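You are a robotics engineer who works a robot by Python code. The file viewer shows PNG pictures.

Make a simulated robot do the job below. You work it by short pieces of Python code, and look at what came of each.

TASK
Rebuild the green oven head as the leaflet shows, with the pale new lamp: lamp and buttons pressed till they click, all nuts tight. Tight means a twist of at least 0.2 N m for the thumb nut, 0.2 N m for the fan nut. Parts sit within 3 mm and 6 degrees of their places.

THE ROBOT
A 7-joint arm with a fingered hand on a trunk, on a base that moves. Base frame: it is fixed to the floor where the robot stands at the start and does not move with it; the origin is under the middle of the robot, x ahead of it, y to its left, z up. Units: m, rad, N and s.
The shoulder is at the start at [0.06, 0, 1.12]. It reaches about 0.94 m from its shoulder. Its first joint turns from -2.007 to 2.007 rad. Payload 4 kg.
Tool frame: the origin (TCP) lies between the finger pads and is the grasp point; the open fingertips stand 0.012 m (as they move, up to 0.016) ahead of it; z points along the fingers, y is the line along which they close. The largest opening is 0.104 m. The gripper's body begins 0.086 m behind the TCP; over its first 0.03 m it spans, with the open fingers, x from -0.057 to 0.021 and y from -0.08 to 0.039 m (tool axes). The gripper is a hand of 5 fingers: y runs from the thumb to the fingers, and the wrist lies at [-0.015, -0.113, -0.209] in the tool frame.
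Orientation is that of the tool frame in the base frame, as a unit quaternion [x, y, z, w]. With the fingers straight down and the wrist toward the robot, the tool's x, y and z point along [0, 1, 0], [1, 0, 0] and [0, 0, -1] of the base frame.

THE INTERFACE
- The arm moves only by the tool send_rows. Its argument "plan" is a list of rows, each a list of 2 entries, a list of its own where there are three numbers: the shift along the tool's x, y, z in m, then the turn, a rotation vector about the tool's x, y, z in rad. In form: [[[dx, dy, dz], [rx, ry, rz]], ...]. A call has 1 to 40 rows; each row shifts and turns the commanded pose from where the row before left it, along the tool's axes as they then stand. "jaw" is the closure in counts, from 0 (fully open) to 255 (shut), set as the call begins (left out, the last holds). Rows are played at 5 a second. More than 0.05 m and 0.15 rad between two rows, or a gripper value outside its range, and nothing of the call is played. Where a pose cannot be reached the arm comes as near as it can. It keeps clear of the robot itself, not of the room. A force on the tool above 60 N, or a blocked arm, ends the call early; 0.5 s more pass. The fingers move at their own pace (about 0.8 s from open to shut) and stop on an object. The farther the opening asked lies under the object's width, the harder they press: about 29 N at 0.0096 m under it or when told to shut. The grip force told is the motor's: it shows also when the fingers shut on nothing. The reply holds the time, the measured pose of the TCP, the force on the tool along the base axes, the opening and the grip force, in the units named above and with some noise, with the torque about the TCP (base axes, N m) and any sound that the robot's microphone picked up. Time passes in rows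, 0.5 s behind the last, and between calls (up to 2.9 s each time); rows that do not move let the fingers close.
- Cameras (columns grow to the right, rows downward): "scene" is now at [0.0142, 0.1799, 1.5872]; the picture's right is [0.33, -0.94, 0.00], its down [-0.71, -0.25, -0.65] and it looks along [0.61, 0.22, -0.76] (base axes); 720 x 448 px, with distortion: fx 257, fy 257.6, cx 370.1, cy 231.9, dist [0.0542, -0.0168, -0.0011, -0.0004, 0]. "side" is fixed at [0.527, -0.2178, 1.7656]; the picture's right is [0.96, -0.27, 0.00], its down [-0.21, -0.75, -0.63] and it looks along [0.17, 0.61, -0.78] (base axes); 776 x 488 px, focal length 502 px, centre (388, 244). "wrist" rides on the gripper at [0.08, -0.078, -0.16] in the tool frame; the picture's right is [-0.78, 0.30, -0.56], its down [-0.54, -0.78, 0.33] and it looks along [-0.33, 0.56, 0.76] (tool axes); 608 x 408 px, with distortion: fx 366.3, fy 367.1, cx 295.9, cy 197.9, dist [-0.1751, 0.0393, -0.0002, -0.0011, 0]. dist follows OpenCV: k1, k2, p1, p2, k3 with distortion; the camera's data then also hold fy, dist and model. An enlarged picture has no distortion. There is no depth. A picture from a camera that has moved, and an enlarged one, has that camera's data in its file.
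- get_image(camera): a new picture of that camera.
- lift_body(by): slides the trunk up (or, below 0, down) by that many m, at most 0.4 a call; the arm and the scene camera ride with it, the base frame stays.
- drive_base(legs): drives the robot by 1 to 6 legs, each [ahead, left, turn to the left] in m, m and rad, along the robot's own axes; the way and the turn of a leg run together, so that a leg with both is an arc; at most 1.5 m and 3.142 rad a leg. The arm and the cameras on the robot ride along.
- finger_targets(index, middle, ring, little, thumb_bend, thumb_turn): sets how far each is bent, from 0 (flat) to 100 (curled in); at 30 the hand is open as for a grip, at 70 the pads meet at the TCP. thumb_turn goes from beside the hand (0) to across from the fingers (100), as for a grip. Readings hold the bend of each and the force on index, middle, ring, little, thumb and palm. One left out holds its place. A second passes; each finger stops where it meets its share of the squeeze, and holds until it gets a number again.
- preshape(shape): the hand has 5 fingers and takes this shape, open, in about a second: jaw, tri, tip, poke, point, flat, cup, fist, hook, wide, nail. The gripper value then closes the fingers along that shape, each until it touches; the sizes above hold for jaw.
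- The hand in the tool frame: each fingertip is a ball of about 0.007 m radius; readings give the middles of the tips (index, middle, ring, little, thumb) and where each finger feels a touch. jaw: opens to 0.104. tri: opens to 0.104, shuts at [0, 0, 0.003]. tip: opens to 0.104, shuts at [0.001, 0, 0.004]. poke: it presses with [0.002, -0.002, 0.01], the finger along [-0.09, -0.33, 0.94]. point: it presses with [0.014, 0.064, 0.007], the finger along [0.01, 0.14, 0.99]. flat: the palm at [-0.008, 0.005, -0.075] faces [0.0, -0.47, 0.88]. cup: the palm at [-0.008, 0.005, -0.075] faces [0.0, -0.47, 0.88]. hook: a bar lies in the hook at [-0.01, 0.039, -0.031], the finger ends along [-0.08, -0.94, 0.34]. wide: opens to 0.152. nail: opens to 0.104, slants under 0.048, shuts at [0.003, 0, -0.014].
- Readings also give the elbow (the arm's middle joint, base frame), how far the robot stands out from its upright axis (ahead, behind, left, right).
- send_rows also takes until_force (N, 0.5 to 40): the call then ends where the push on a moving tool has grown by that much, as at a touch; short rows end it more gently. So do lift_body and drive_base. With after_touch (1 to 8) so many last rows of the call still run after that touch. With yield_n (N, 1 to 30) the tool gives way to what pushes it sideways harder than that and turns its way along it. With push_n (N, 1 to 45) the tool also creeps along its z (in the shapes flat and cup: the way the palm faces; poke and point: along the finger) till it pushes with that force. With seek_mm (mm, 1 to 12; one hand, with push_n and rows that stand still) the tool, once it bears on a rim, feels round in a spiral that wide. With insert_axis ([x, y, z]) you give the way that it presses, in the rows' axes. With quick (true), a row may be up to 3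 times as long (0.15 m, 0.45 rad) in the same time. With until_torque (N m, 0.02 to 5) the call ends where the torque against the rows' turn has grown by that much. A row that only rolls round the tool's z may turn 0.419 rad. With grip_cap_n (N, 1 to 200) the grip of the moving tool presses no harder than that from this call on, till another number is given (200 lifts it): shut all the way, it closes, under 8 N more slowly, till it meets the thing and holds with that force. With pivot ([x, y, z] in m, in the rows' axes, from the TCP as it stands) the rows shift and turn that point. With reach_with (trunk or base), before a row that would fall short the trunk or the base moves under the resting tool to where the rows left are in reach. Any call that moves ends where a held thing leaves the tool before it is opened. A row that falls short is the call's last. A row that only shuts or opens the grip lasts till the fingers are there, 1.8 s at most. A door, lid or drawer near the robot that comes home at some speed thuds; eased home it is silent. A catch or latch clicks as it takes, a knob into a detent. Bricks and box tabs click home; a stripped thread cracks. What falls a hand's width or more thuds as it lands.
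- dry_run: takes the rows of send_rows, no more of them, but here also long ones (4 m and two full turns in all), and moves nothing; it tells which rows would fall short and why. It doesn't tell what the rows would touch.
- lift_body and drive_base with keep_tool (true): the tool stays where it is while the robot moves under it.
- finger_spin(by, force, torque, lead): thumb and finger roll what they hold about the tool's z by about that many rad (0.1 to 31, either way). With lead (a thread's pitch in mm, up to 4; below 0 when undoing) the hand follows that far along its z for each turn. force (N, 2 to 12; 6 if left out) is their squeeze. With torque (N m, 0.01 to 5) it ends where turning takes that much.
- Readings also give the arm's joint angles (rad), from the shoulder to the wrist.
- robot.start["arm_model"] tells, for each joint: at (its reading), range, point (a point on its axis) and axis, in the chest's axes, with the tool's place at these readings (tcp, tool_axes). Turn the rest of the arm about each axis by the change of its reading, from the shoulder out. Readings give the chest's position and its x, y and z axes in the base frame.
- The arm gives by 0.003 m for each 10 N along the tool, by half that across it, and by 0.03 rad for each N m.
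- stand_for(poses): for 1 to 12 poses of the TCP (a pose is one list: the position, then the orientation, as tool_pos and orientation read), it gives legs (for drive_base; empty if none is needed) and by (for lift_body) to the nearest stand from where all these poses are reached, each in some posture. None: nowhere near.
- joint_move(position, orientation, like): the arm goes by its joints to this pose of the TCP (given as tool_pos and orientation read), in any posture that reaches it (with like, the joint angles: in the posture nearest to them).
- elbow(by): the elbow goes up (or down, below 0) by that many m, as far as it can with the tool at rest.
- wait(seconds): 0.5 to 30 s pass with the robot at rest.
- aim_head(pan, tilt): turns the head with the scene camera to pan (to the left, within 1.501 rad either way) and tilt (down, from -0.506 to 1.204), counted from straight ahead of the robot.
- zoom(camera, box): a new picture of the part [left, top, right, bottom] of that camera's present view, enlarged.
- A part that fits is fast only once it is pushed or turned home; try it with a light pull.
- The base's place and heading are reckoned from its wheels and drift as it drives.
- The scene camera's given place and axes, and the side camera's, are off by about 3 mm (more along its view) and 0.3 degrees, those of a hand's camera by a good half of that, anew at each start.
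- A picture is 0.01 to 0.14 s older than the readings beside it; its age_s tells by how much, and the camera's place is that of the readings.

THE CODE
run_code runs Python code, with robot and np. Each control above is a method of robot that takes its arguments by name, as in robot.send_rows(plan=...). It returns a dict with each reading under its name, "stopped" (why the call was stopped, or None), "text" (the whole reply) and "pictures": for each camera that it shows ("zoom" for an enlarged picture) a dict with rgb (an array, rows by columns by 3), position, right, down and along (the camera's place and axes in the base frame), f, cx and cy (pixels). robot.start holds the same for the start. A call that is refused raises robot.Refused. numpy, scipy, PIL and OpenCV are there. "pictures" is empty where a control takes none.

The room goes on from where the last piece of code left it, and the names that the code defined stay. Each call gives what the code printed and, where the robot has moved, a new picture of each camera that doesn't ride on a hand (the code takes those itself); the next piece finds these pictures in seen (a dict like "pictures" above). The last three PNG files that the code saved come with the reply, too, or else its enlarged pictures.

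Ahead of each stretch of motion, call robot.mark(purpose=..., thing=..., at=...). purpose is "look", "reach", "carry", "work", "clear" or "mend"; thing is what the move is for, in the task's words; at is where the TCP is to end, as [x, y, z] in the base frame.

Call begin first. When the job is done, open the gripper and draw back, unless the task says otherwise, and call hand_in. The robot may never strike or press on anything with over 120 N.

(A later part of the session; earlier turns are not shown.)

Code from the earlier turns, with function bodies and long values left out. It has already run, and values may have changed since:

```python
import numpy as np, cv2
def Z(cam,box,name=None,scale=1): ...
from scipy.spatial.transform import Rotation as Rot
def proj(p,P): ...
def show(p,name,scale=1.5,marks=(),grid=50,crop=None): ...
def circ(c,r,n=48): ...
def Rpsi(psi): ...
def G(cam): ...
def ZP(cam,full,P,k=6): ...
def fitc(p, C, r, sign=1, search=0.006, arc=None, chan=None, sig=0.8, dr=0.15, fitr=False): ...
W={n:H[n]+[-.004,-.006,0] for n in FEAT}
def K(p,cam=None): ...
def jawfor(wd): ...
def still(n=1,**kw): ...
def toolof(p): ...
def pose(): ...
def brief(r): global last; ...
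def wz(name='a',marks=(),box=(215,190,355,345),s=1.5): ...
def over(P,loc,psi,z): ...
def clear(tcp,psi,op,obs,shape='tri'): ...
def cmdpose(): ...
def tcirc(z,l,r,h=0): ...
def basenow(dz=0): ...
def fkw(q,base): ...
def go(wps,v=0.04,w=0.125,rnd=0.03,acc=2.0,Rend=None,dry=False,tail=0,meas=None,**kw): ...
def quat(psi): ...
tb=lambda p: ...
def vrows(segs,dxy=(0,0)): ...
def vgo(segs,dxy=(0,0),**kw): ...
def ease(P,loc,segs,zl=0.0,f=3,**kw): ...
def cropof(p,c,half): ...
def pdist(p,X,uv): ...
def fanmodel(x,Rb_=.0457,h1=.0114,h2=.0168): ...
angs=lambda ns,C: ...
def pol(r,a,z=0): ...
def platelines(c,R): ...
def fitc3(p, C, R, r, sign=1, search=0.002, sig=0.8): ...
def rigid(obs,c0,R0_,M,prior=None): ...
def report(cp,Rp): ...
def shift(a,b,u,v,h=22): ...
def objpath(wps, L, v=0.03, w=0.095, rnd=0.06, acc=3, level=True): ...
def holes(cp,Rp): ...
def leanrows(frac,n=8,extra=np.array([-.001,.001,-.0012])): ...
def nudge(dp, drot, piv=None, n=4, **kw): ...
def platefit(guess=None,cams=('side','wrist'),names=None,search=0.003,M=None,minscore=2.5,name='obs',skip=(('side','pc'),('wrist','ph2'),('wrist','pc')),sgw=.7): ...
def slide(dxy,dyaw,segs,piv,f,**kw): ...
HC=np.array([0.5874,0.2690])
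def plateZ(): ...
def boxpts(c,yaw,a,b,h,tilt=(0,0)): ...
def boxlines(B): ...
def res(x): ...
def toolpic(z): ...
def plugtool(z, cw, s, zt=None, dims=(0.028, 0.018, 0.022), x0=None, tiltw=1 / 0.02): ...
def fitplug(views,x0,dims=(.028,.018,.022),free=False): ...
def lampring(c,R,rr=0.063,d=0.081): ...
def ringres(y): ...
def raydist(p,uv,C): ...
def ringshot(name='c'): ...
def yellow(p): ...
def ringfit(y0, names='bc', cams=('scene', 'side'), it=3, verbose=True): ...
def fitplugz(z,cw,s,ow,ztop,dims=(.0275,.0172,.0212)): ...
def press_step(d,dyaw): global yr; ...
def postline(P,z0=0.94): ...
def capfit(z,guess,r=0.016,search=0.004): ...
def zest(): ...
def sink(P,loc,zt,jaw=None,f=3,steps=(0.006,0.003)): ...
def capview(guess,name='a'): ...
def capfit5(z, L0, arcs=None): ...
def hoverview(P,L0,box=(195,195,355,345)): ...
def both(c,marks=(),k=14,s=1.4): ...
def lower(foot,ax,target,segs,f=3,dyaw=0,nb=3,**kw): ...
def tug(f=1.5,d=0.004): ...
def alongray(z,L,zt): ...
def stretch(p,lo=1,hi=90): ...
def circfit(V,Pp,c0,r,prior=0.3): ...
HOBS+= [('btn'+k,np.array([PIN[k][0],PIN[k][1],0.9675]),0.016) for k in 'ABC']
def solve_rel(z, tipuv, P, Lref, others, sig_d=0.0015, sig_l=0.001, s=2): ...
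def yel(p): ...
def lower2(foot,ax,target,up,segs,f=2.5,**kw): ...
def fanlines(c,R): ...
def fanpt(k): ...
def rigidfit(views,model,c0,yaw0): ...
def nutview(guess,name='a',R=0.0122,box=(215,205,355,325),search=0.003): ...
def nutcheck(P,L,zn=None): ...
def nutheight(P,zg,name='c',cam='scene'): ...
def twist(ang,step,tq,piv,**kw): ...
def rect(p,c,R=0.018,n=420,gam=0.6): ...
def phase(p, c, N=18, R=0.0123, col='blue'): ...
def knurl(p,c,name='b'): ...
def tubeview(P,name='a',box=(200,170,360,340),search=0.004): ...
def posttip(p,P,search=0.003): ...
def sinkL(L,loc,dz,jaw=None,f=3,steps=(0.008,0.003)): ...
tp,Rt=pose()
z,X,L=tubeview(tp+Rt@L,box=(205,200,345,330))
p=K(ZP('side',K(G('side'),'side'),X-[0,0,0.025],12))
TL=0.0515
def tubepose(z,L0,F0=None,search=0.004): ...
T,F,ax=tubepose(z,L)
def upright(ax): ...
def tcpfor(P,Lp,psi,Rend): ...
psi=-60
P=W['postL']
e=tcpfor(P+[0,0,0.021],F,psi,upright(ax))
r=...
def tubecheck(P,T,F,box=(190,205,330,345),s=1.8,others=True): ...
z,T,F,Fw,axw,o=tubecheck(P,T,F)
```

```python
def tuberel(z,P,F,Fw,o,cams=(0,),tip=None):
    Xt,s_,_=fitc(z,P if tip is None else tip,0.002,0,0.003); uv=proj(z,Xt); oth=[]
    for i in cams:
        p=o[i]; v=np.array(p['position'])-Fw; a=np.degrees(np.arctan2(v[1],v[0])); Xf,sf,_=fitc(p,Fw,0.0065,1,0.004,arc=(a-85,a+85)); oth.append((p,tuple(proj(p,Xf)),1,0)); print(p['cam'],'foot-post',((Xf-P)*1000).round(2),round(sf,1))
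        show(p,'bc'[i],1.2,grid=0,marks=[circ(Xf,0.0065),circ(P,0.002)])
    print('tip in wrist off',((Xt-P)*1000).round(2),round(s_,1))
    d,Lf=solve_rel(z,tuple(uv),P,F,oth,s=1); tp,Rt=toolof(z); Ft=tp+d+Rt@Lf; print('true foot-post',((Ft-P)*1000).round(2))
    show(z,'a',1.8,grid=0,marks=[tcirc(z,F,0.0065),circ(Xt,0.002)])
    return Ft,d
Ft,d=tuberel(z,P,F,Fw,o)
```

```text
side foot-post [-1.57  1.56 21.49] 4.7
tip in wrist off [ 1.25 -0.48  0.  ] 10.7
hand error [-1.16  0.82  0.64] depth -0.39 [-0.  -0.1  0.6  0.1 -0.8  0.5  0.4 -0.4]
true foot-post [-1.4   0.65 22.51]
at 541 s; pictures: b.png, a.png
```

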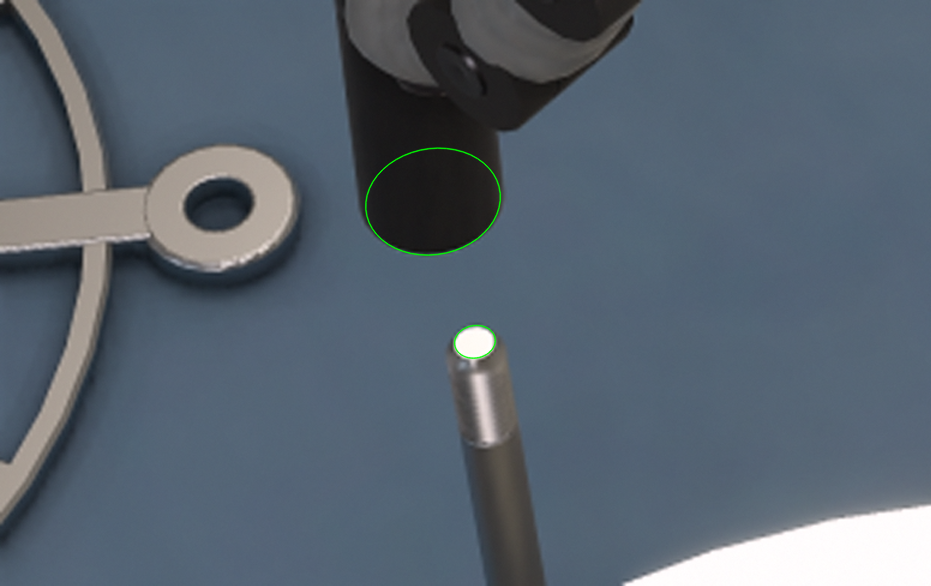

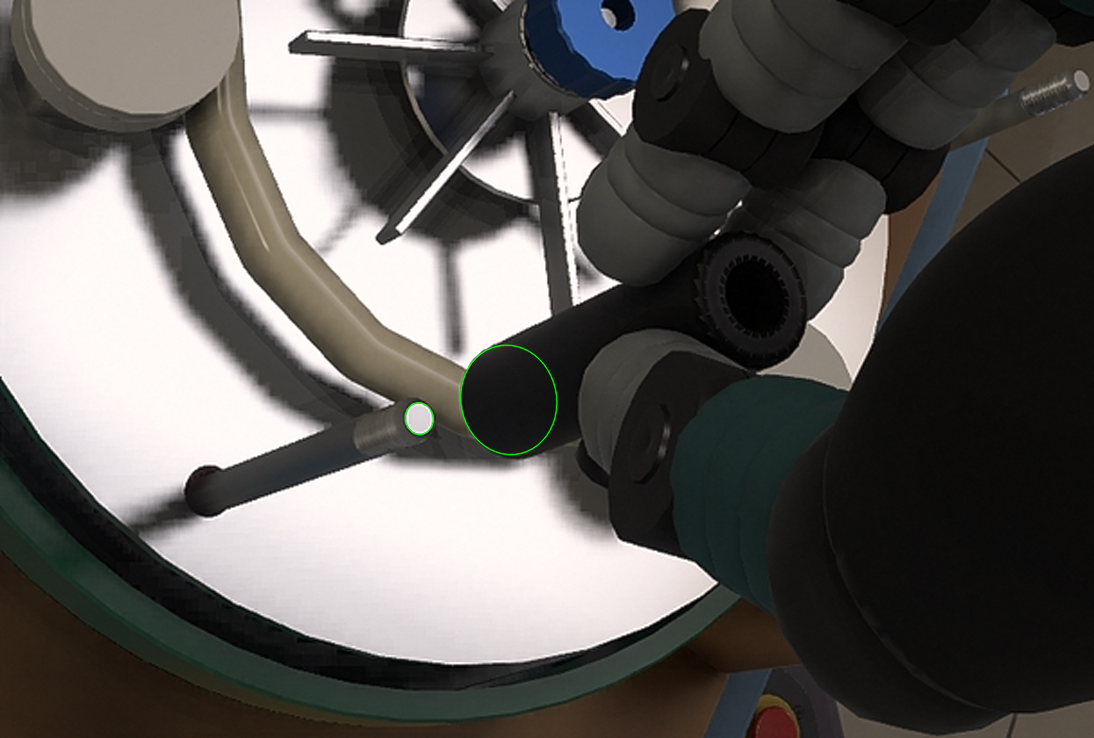

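```python
r=lower(Fw,axw,Fw+(P-Ft),[(Ft[2]-P[2]-0.003,0.005)],f=2.5)
def tubenear(P,T,F):
    z=K(Z('wrist',(190,205,330,345)),'wrist'); T,F,ax=tubepose(z,T,F,0.003); tp,Rt=toolof(z); Fw=tp+Rt@F; axw=Rt@ax
    print('foot-post',((Fw-P)*1000).round(2),'world lean',np.degrees(axw[:2]).round(1))
    ln=np.array([[Fw[0],Fw[1],0.938],Fw])
    show(z,'a',1.8,grid=0,marks=[tcirc(z,F,0.0065),circ([Fw[0],Fw[1],P[2]-0.0125],0.003),circ([Fw[0],Fw[1],0.938],0.003),ln])
    o=[]
    for i,cam in enumerate(('side','scene')):
        p=K(ZP(cam,K(G(cam),cam),P,18)); v=np.array(p['position'])-Fw; a=np.degrees(np.arctan2(v[1],v[0])); Xf,sf,_=fitc(p,Fw,0.0065,1,0.004,arc=(a-85,a+85)); print(cam,'foot-post',((Xf-P)*1000).round(2),round(sf,1)); o.append((p,Xf))
        if sf>1.2: show(p,'bc'[i],1.2,grid=0,marks=[circ(Xf,0.0065),circ(P,0.002),circ(P-[0,0,0.0125],0.003)])
    return z,T,F,Fw,axw,o
z,T,F,Fw,axw,o=tubenear(P,T,F)
```

```text
t=542.1 p=[0.5585 0.352  1.0528] psi=-60.1 tilt=[-0.048 -0.   ] F=[0.1, 0.2, 0.2] T=[0.01, 0.02, -0.01] w=0.0072 gf=6.8 ff=[1.0, 6.9, 0.0, 0.0, 6.9, 0.0]
   ! ['touch: [[0.0022, 0.0053, 0.0024], [-0.0063, 0.0074, 0.0026], -, -, [-0.0017, -0.0057, 0.0027]]']
   sunk 19.2 19.5
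top [-2.72  1.94 -6.08] 2.2 foot [-2.99 -0.72 45.42] 4.8 lean deg [-0.3 -3. ]
foot-post [ 0.2  -1.66  1.87] world lean [-0.4 -0. ]
side foot-post [ 0.12 -0.84  1.87] 4.4
scene foot-post [ 3.13 -3.78  1.87] 0.1
at 542 s; pictures: scene, side, a.png, b.png
```

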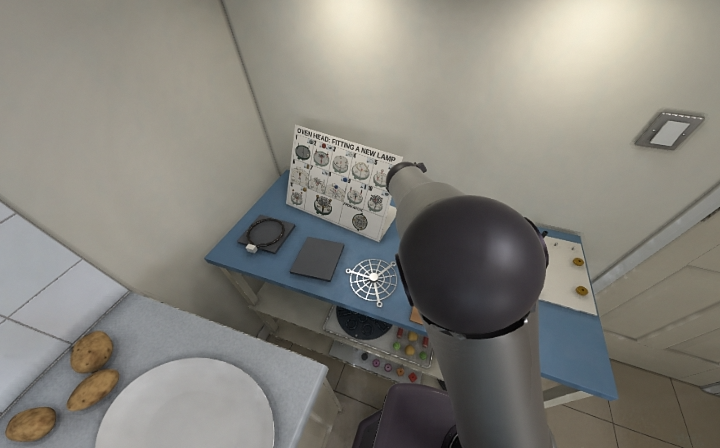

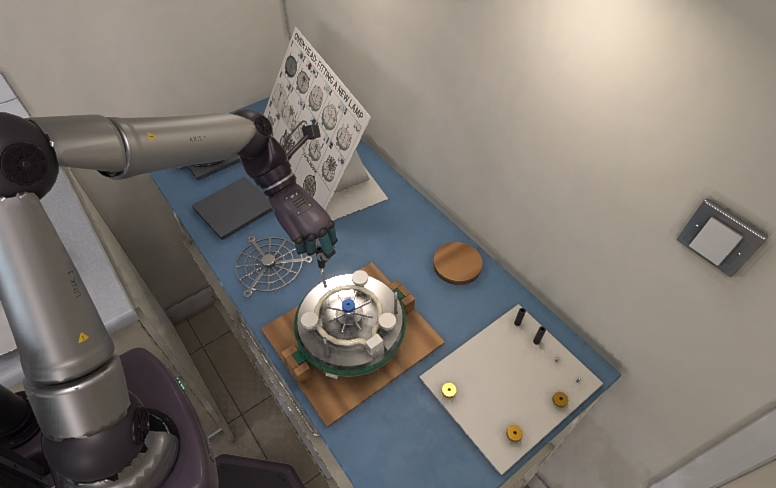

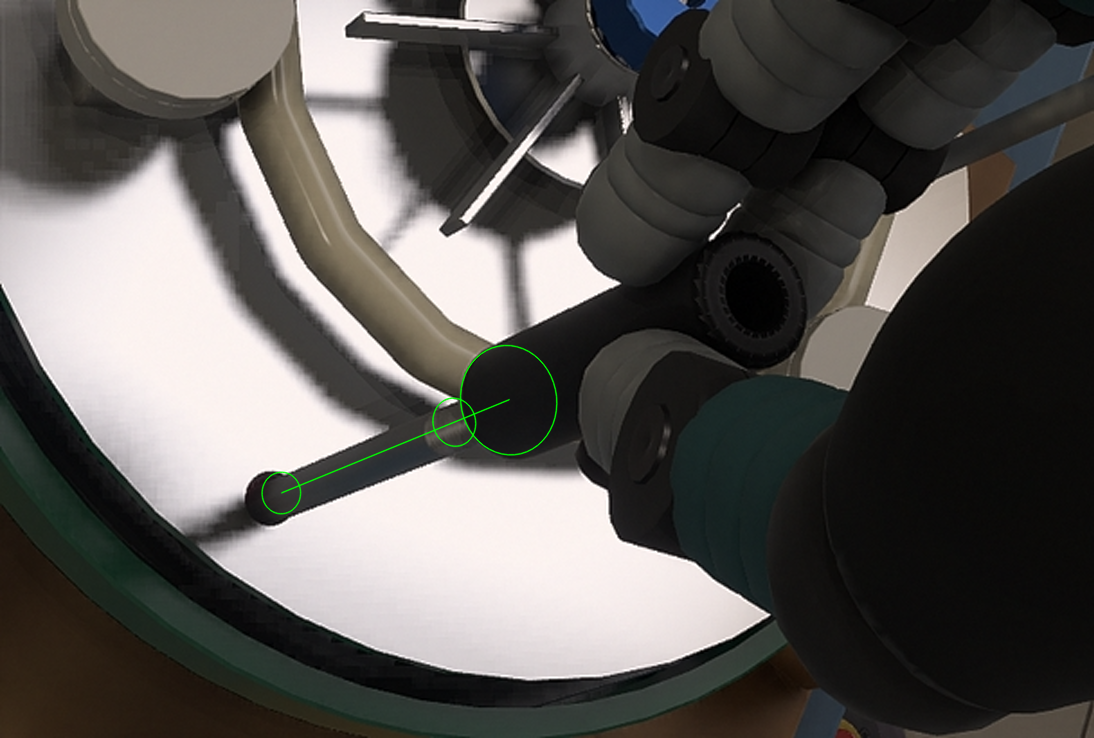

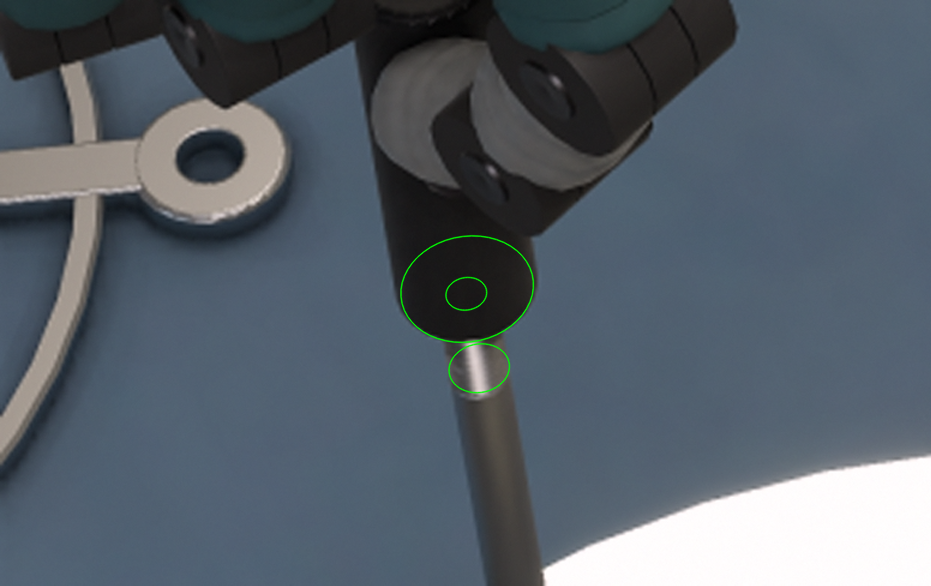

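```python
r=lower(Fw,axw*[0.5,0.5,1],Fw+[0,0.0013,0],[(0.001,0.0005),(0.006,0.002),(0.058,0.005),(0.0085,0.002)],f=2.5,nb=2)
z=wz('a',box=(190,195,330,335),s=1.6)
p=K(ZP('side',K(G('side'),'side'),[P[0],P[1],0.97],10)); show(p,'b',1.3,grid=0,marks=[circ([P[0],P[1],0.938],0.0068),circ([P[0],P[1],0.9895],0.0068),circ(P,0.002)])
```

```text
t=544.5 p=[0.5574 0.3548 1.0376] psi=-60.0 tilt=[-0.048  0.008] F=[0.0, -0.1, -0.3] T=[0.0, -0.03, -0.03] w=0.0073 gf=7.3 ff=[1.0, 7.2, 0.0, 0.0, 7.1, 0.0]
   ! ['touch: [[0.0032, 0.0041, 0.003], [-0.0072, 0.0067, 0.0033], -, -, [-0.0027, -0.0061, 0.0031]]', "stopped in row 9: the force on the tool changed by as much as was asked; the commanded pose now lies on the row's line, as far along as the tool got"]
   sunk 15.2 16.9
at 544 s; pictures: scene, side, a.png, b.png
```

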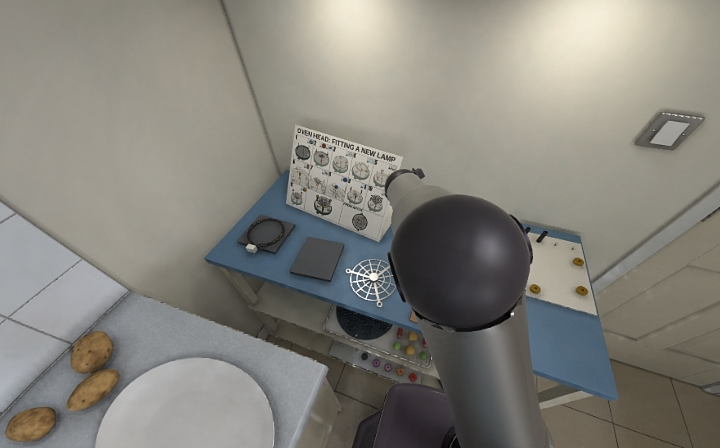

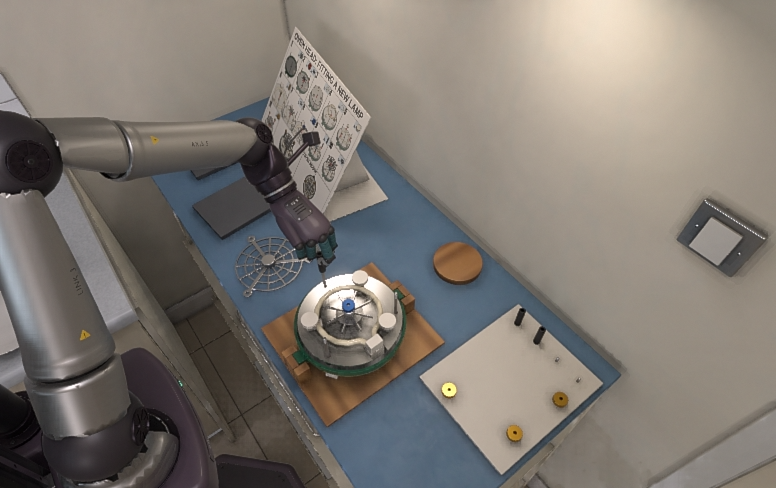

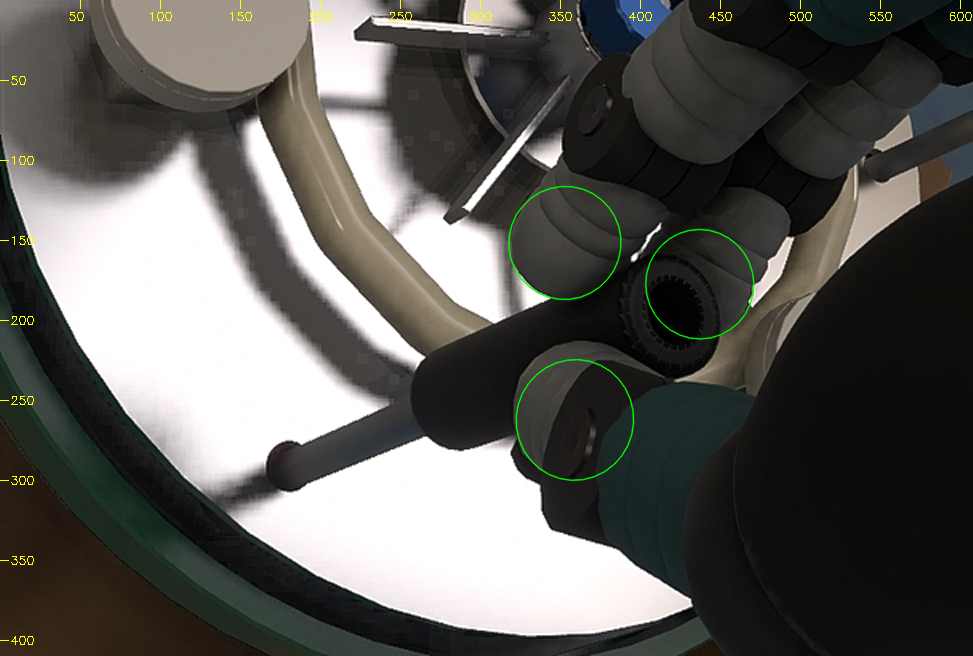

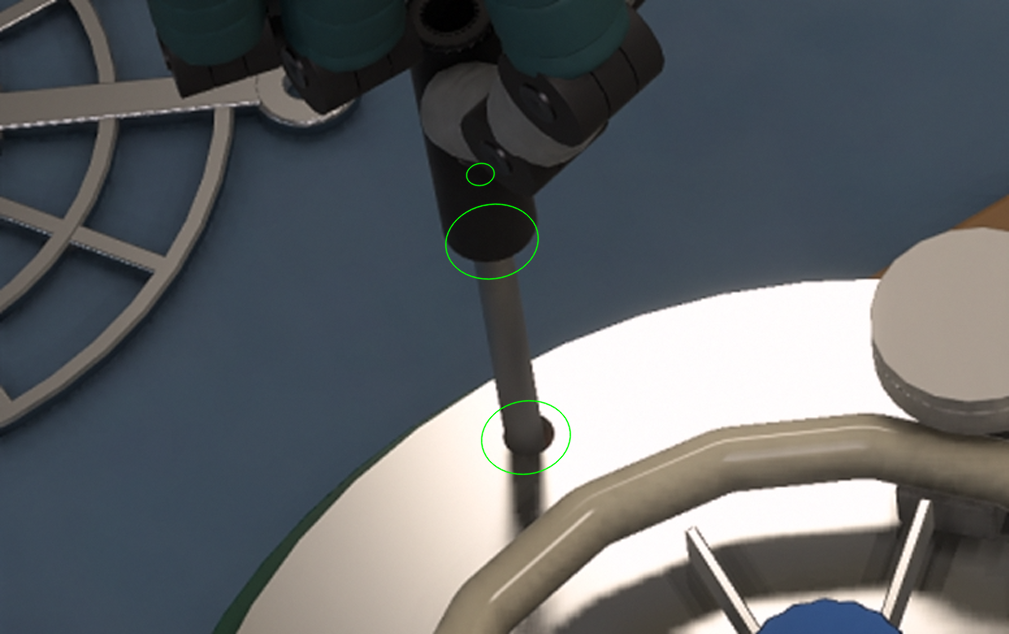

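```python
z,T,F,Fw,axw,o=tubenear(P,T,F)
tp,Rt=toolof(z); print('top-post',((tp+Rt@T-P)*1000).round(2))
```

```text
top [-3.06  1.8  -6.08] 2.3 foot [-2.97 -0.15 45.42] 6.5 lean deg [ 0.1 -2.2]
foot-post [  1.19  -0.54 -15.06] world lean [ 0.8 -0.3]
side foot-post [  0.25   1.35 -15.06] 4.2
scene foot-post [ -0.57   1.61 -15.06] 0.1
top-post [ 0.51 -0.25 36.48]
at 544 s; pictures: a.png, b.png
```

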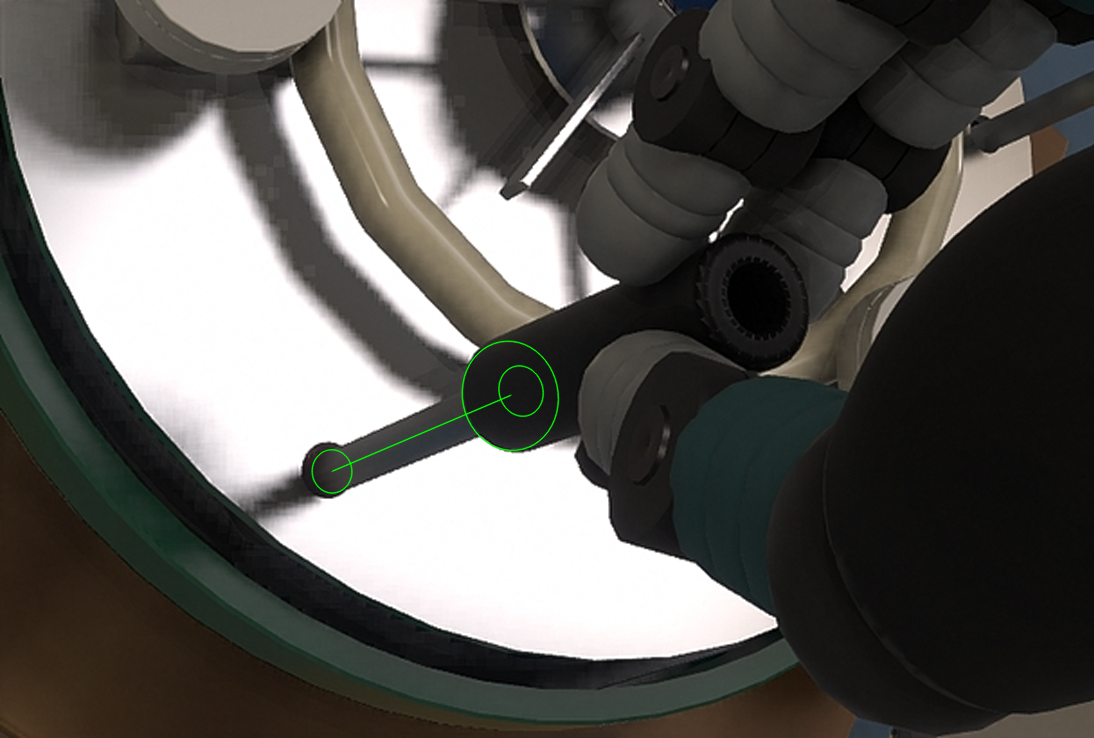

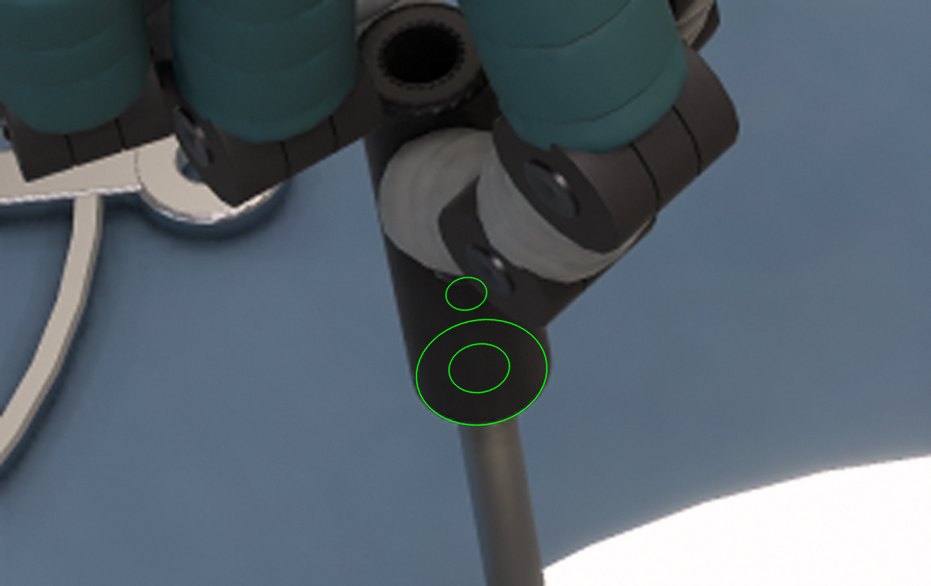

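```python
r=slide([0.0004,-0.0009],6,[(0.001,0.0005),(0.004,0.002),(0.045,0.005),(0.008,0.002)],Fw,3.0)
z=wz('a',box=(190,195,330,335),s=1.6)
p=K(ZP('side',K(G('side'),'side'),[P[0],P[1],0.97],10)); show(p,'b',1.3,grid=0,marks=[circ([P[0],P[1],0.938],0.0068),circ([P[0],P[1],0.9895],0.0068),circ(P,0.002)])
```

```text
t=548.6 p=[0.5567 0.354  0.9814] psi=-53.9 tilt=[-0.049  0.003] F=[-1.3, 0.3, 0.3] T=[-0.05, 0.01, 0.03] w=0.0075 gf=6.9 ff=[0.8, 7.2, 0.0, 0.1, 7.5, 0.0]
   ! ['touch: [[0.0026, 0.005, 0.0024], [-0.0065, 0.0058, 0.003], -, -, [-0.003, -0.0058, 0.0026]]', "stopped in row 17: the force on the tool changed by as much as was asked; the commanded pose now lies on the row's line, as far along as the tool got"]
at 549 s; pictures: scene, side, a.png, b.png
```

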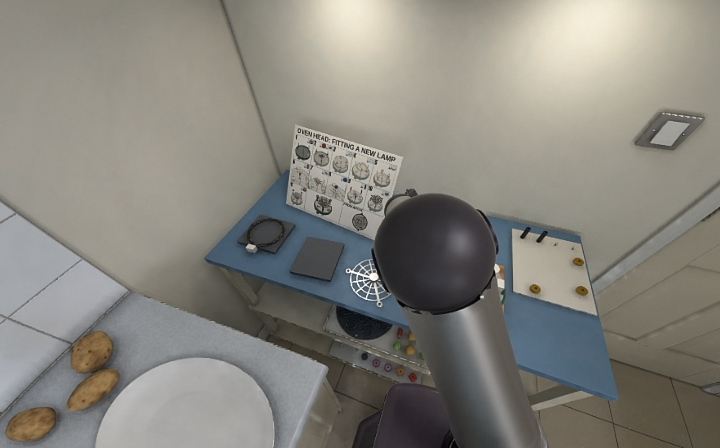

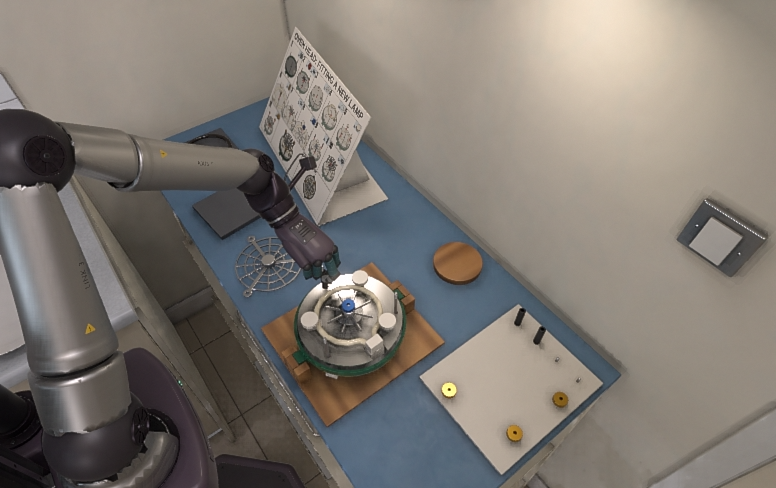

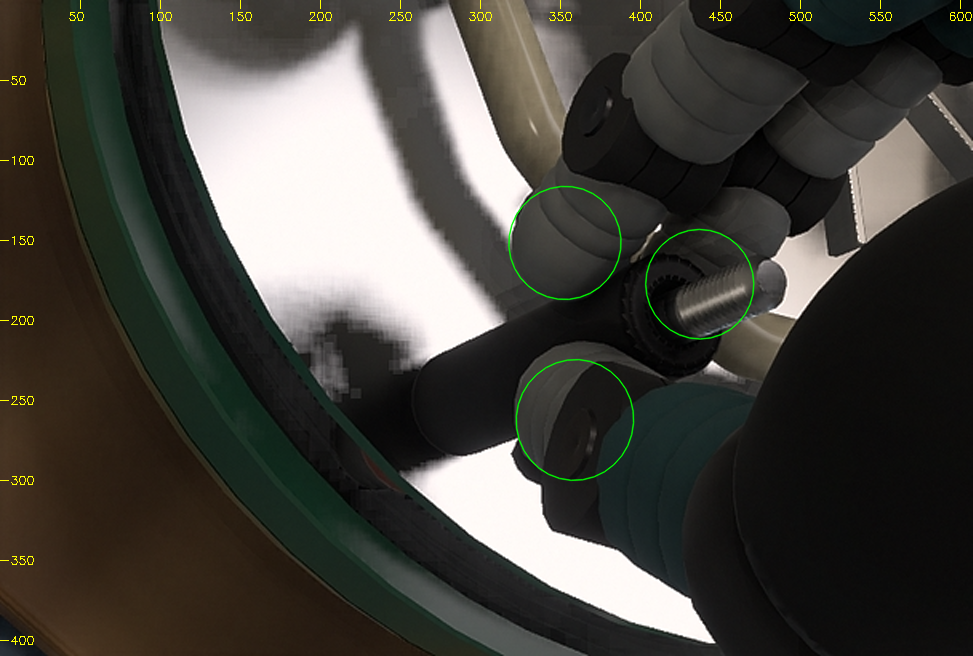

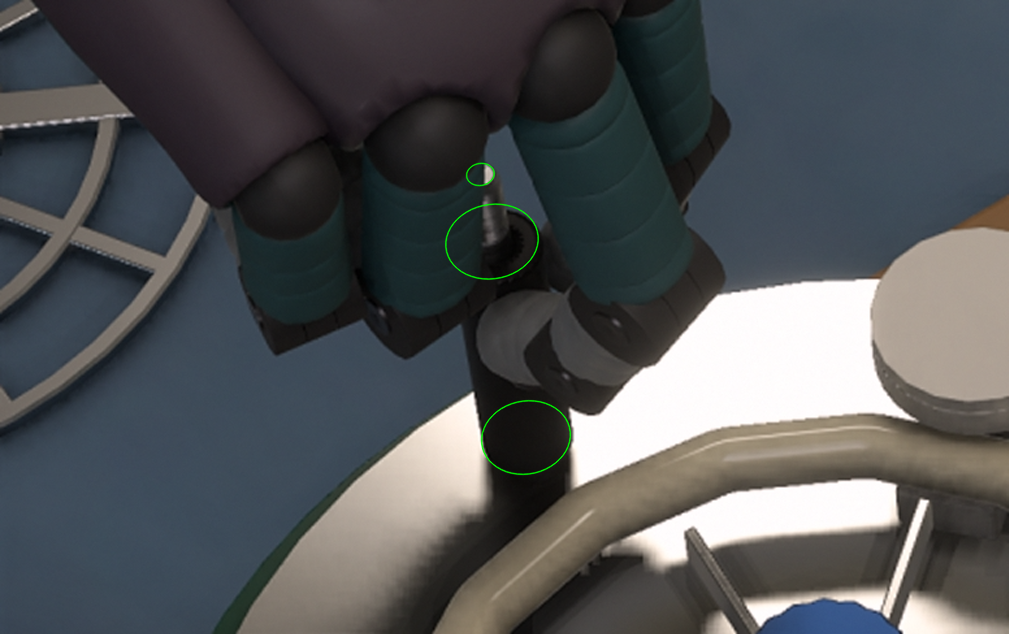

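```python
LU=np.array([0.0002,0.0008])
robot.mark(purpose='clear',thing='black tube',at=[*P[:2],1.045])
r=still(1,jaw=jawfor(0.03))
t=over(W['t2'],LU,-25,0.942)
robot.mark(purpose='reach',thing='black tube',at=over(W['t2'],LU,-25,0.914)[:3])
p0=cmdpose()[0]
r=go([[p0[0],p0[1],1.06,-54],[0.76,0.245,1.055,-38],[t[0],t[1],1.0,-25],t],meas=False)
z,X,L=tubeview(W['t2'])
ps=K(ZP('scene',K(G('scene'),'scene'),np.r_[HC[:2],0.96],6)); show(ps,'b',1.4,grid=0,marks=[W['postF'],W['postN'],W['postL'],circ([*W['postL'][:2],0.9895],0.0068)])
```

```text
t=550.2 p=[0.5569 0.3539 0.9811] psi=-53.9 tilt=[-0.048  0.005] F=[0.2, 0.6, 0.3] T=[0.0, -0.01, -0.02] w=0.0299 gf=0.1 ff=[0.0, 0.1, 0.0, 0.0, 0.0, 0.0]
   ! ['mean force: [-0.14, 0.17, 0.35]']
t=553.9 p=[0.9377 0.1523 0.9424] psi=-25.2 tilt=[ 0.002 -0.003] F=[0.5, 0.0, -0.1] T=[-0.04, 0.0, 0.03] w=0.0299 gf=0.0 ff=[0.1, 0.0, 0.0, 0.0, 0.1, 0.0]
   q [0.038, 1.033, -0.319, 1.007, -0.188, 0.607, 0.794]
top in tool [-0.1 -0.3 22.1] 3.3 off [ 0.2 -3.   0. ] z 0.9425 0.9424
at 554 s; pictures: scene, side, a.png, b.png
```

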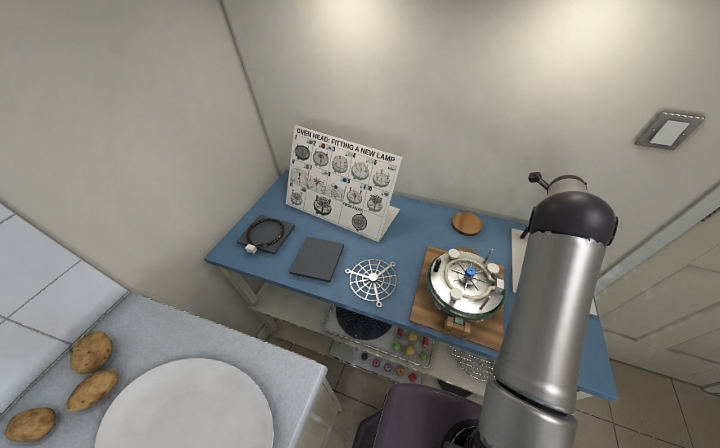

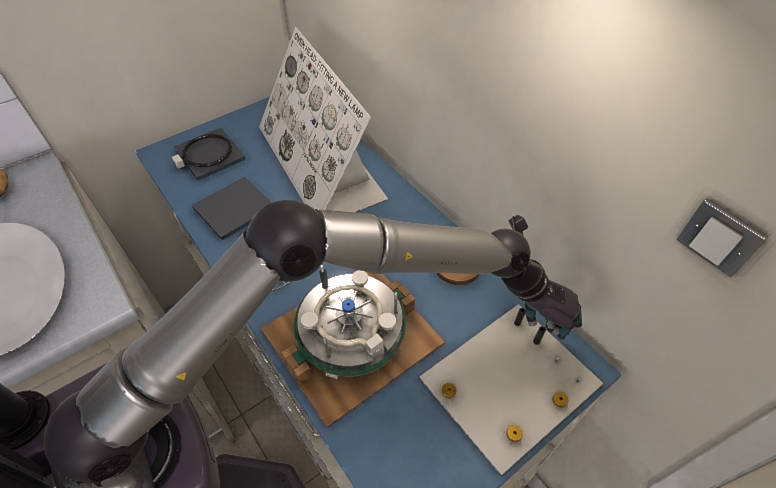

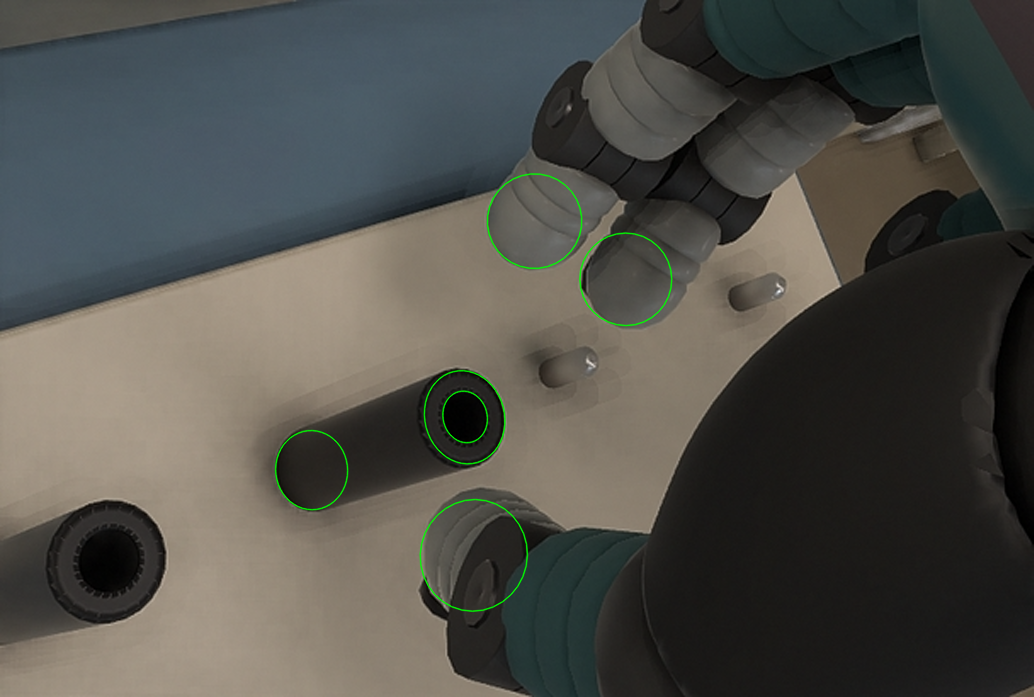

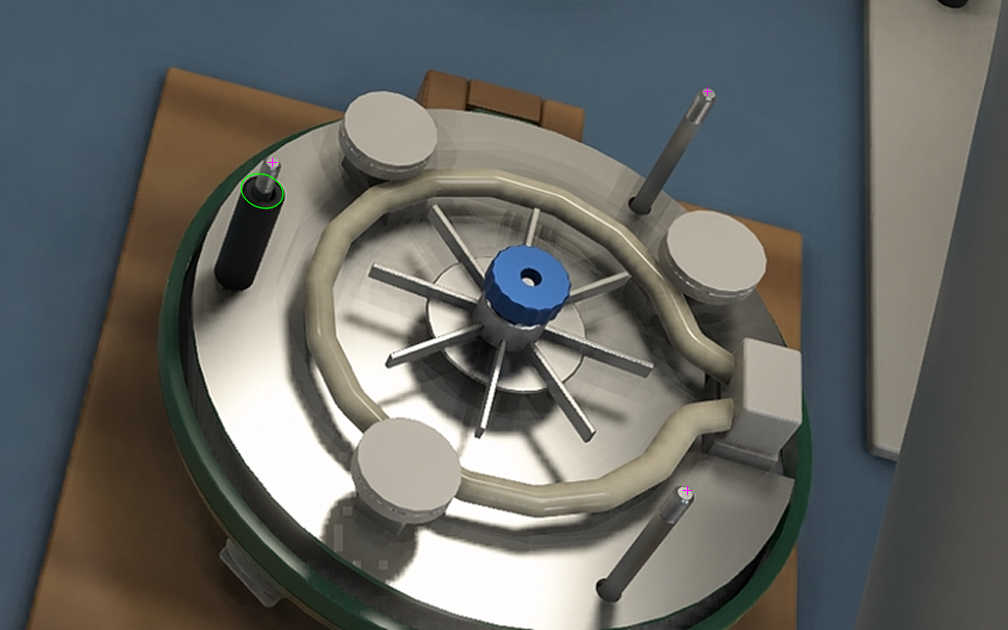

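```python
r=sinkL(L,LU+[0.0006,-0.0003],zest()-0.9145)
z,X,L=tubeview(W['t2'],box=(205,200,345,330)); print(last['fingertips'])
```

```text
err [-1.09 -0.43] down 28.0
t=555.5 p=[0.9352 0.1531 0.9145] psi=-25.2 tilt=[ 0.003 -0.001] F=[-0.5, -0.4, -0.8] T=[-0.03, 0.02, 0.02] w=0.0299 gf=0.1 ff=[0.0, 0.0, 0.0, 0.0, 0.1, 0.1]
top in tool [ 1.1  0.3 -6.8] 2.4 off [ 1.5 -0.6  0. ] z 0.9136 0.9145
[[0.0086, 0.0219, 0.0042], [-0.0077, 0.022, 0.0041], [-0.0244, -0.0062, -0.0562], [-0.0368, -0.0088, -0.0618], [0.0007, -0.0232, 0.0031]]
at 556 s; pictures: scene, side, a.png
```

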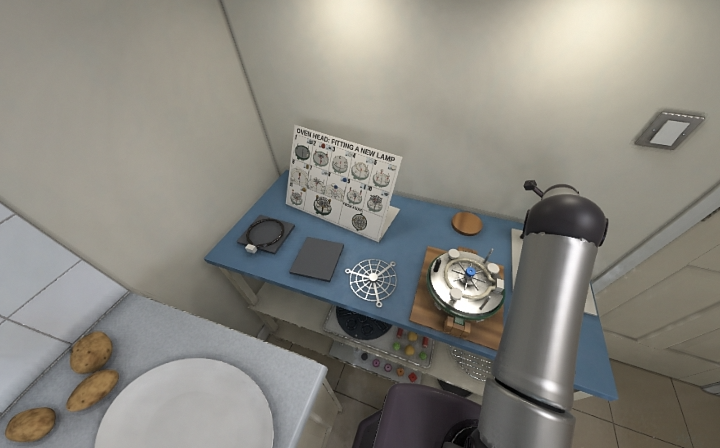

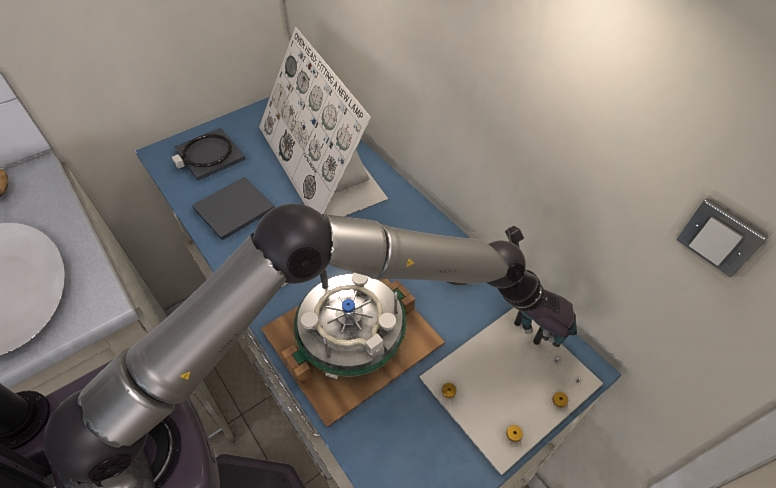

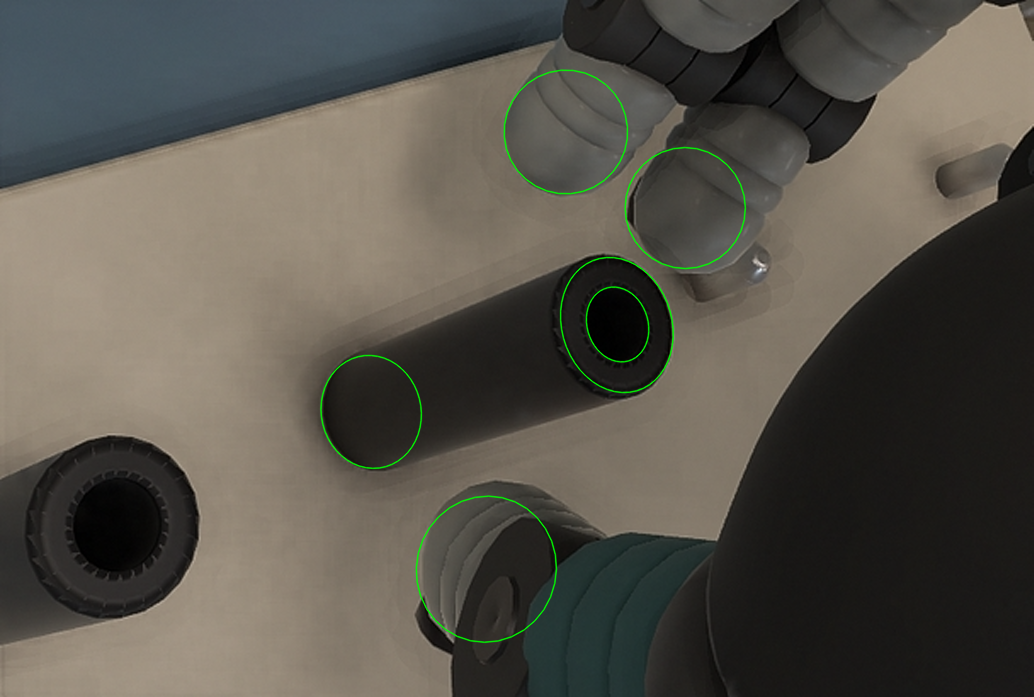

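```python
r=still(1,jaw=255,grip_cap_n=7); print(r['fingertips'])
P=W['postF']; robot.mark(purpose='carry',thing='black tube',at=[*P[:2],0.983])
r=vgo([(0,1),(-0.004,0.004),(-0.024,0.012)]); print(r['fingertips'])
z=K(Z('wrist',(205,200,345,330)),'wrist'); T,F,ax=tubepose(z,[0.0008,0.001,-0.0062]); show(z,'a',1.7,grid=0,marks=[tcirc(z,T,0.0036),tcirc(z,F,0.0065)])
for psi in (-20,-35,-50,-65,-80,-100):
    print(psi,clear([*P[:2],0.981],psi,0.03,[o_ for o_ in HOBS if o_[0]!='postF']))
print([o_[0] for o_ in HOBS])
```

```text
t=557.4 p=[0.935  0.1533 0.9141] psi=-25.2 tilt=[ 0.002 -0.003] F=[0.3, -0.2, -0.7] T=[-0.02, 0.0, 0.04] w=0.0056 gf=7.2 ff=[4.3, 3.1, 0.0, 0.1, 5.3, 0.0]
   ! ['mean force: [0.09, -0.01, 0.01]', 'touch: [[0.005, 0.0029, 0.0036], [-0.005, 0.0054, 0.0044], -, -, [-0.0012, -0.0058, 0.0019]]']
[[0.0094, 0.0067, 0.0036], [-0.009, 0.0082, 0.004], [-0.0246, -0.0068, -0.061], [-0.036, -0.0079, -0.0674], [-0.0016, -0.012, 0.0008]]
t=558.8 p=[0.9362 0.153  0.9411] psi=-25.2 tilt=[ 0.002 -0.003] F=[0.1, -0.4, 0.1] T=[0.0, 0.01, 0.01] w=0.0058 gf=6.5 ff=[4.2, 3.2, 0.1, 0.0, 5.3, 0.0]
   ! ['touch: [[0.0047, 0.0037, 0.0033], [-0.0052, 0.0051, 0.004], -, -, [-0.0006, -0.0056, 0.0025]]']
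[[0.0094, 0.0067, 0.0036], [-0.0087, 0.0084, 0.0036], [-0.0255, -0.0054, -0.0651], [-0.0367, -0.006, -0.0705], [-0.0016, -0.012, 0.0008]]
top [-1.34  0.69 -6.2 ] 2.1 foot [ 0.14 -0.8  45.3 ] 5.0 lean deg [ 1.6 -1.7]
-20 [(14.8, 'btnA'), (44.2, 'shaft')]
-35 [(17.8, 'btnA'), (45.9, 'btnB')]
-50 [(12.3, 'btnA'), (43.1, 'btnB')]
-65 [(7.1, 'btnA'), (43.0, 'btnB')]
-80 [(3.5, 'btnA'), (42.4, 'plug')]
-100 [(2.5, 'btnA'), (36.8, 'plug')]
['postL', 'postF', 'postN', 'shaft', 'plug', 'plug', 'btnA', 'btnB', 'btnC']
at 559 s; pictures: scene, side, a.png
```

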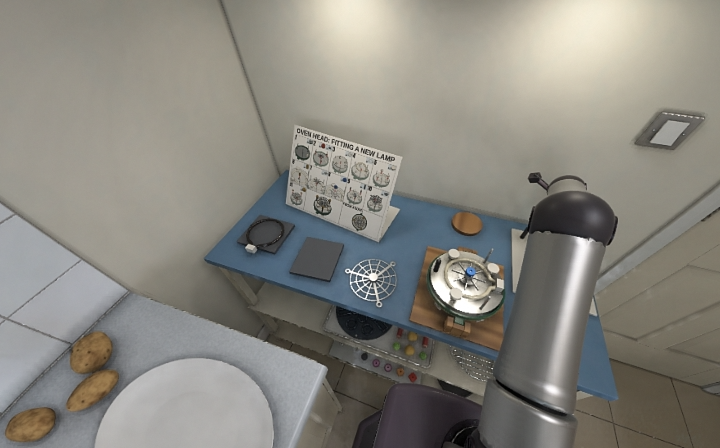

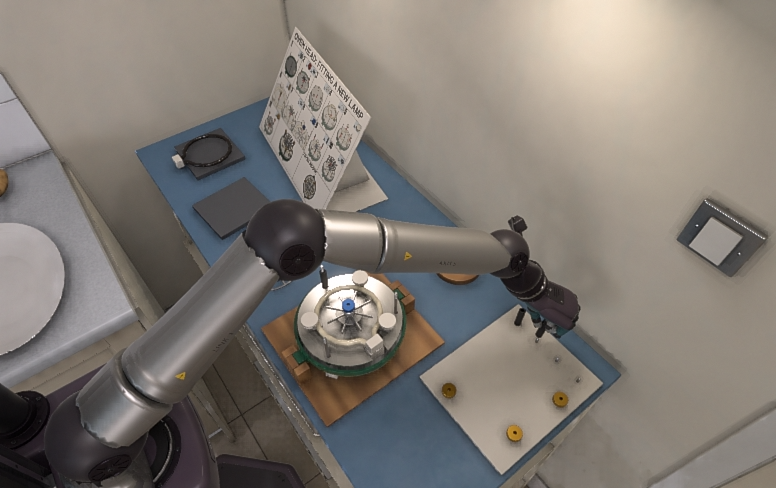

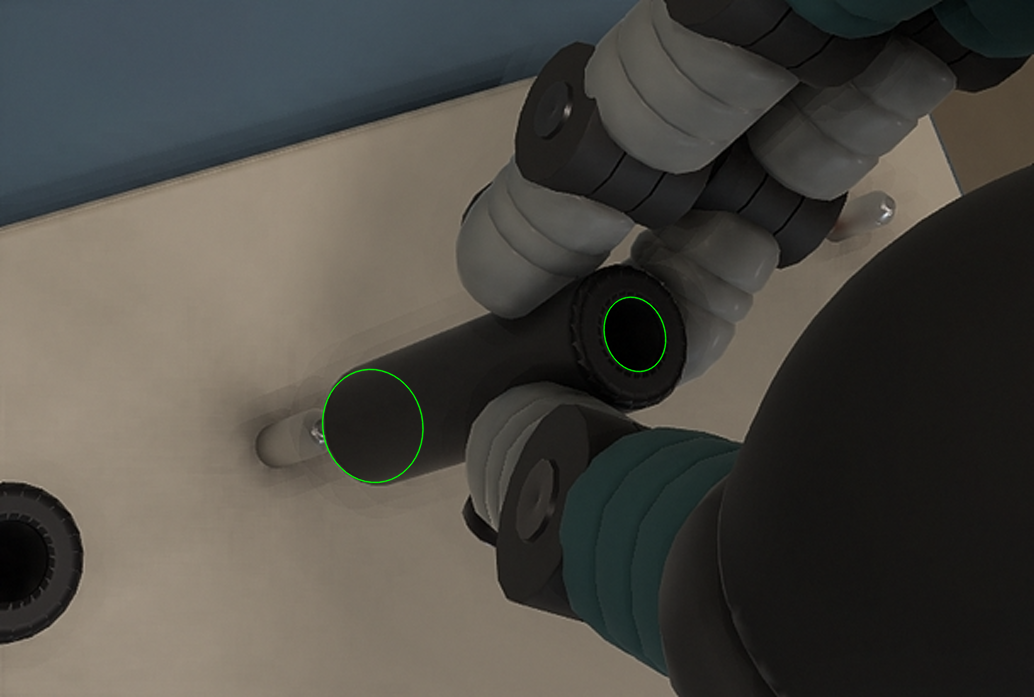

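```python
psi=-35; axm=ax*[0.75,0.75,1]; e=tcpfor(P+[0,0,0.021],F,psi,upright(axm)); p0=cmdpose()[0]
r=go([[p0[0]-0.002,p0[1]+0.001,1.04,-25],[0.82,0.2,1.08,-30],[e[0]+0.02,e[1]-0.008,1.08,psi],[*e,psi]],Rend=upright(axm),meas=False,v=0.035)
z,T,F,Fw,axw,o=tubecheck(P,T,F)
Ft,d=tuberel(z,P,F,Fw,o)
```

```text
t=561.9 p=[0.6751 0.2578 1.0739] psi=-34.7 tilt=[-0.024 -0.024] F=[-0.4, 1.1, -0.6] T=[-0.01, 0.02, 0.03] w=0.0063 gf=7.2 ff=[4.6, 3.3, 0.0, 0.0, 5.7, 0.1]
   ! ['touch: [[0.0068, 0.0042, 0.0033], [-0.0052, 0.0052, 0.0027], -, -, [0.0006, -0.0061, 0.0028]]']
   q [-0.693, 0.372, -0.578, 1.756, -0.548, 0.86, 1.452]
top [-0.79  1.   -6.2 ] 2.5 foot [-0.51 -1.23 45.3 ] 5.3 lean deg [ 0.3 -2.5]
foot-post [-0.77  0.11 21.93] world lean [-1.6 -0. ]
side foot-post [-0.2   1.94 21.93] 3.5
tip in wrist off [-1.16 -1.02  0.  ] 10.5
hand error [1.1  1.13 0.22] depth -0.4 [-0.  -0.4  1.6 -0.2  0.7  0.8  0.1 -0.4]
true foot-post [ 0.3   1.47 22.55]
at 562 s; pictures: scene, side, c.png, b.png, a.png
```

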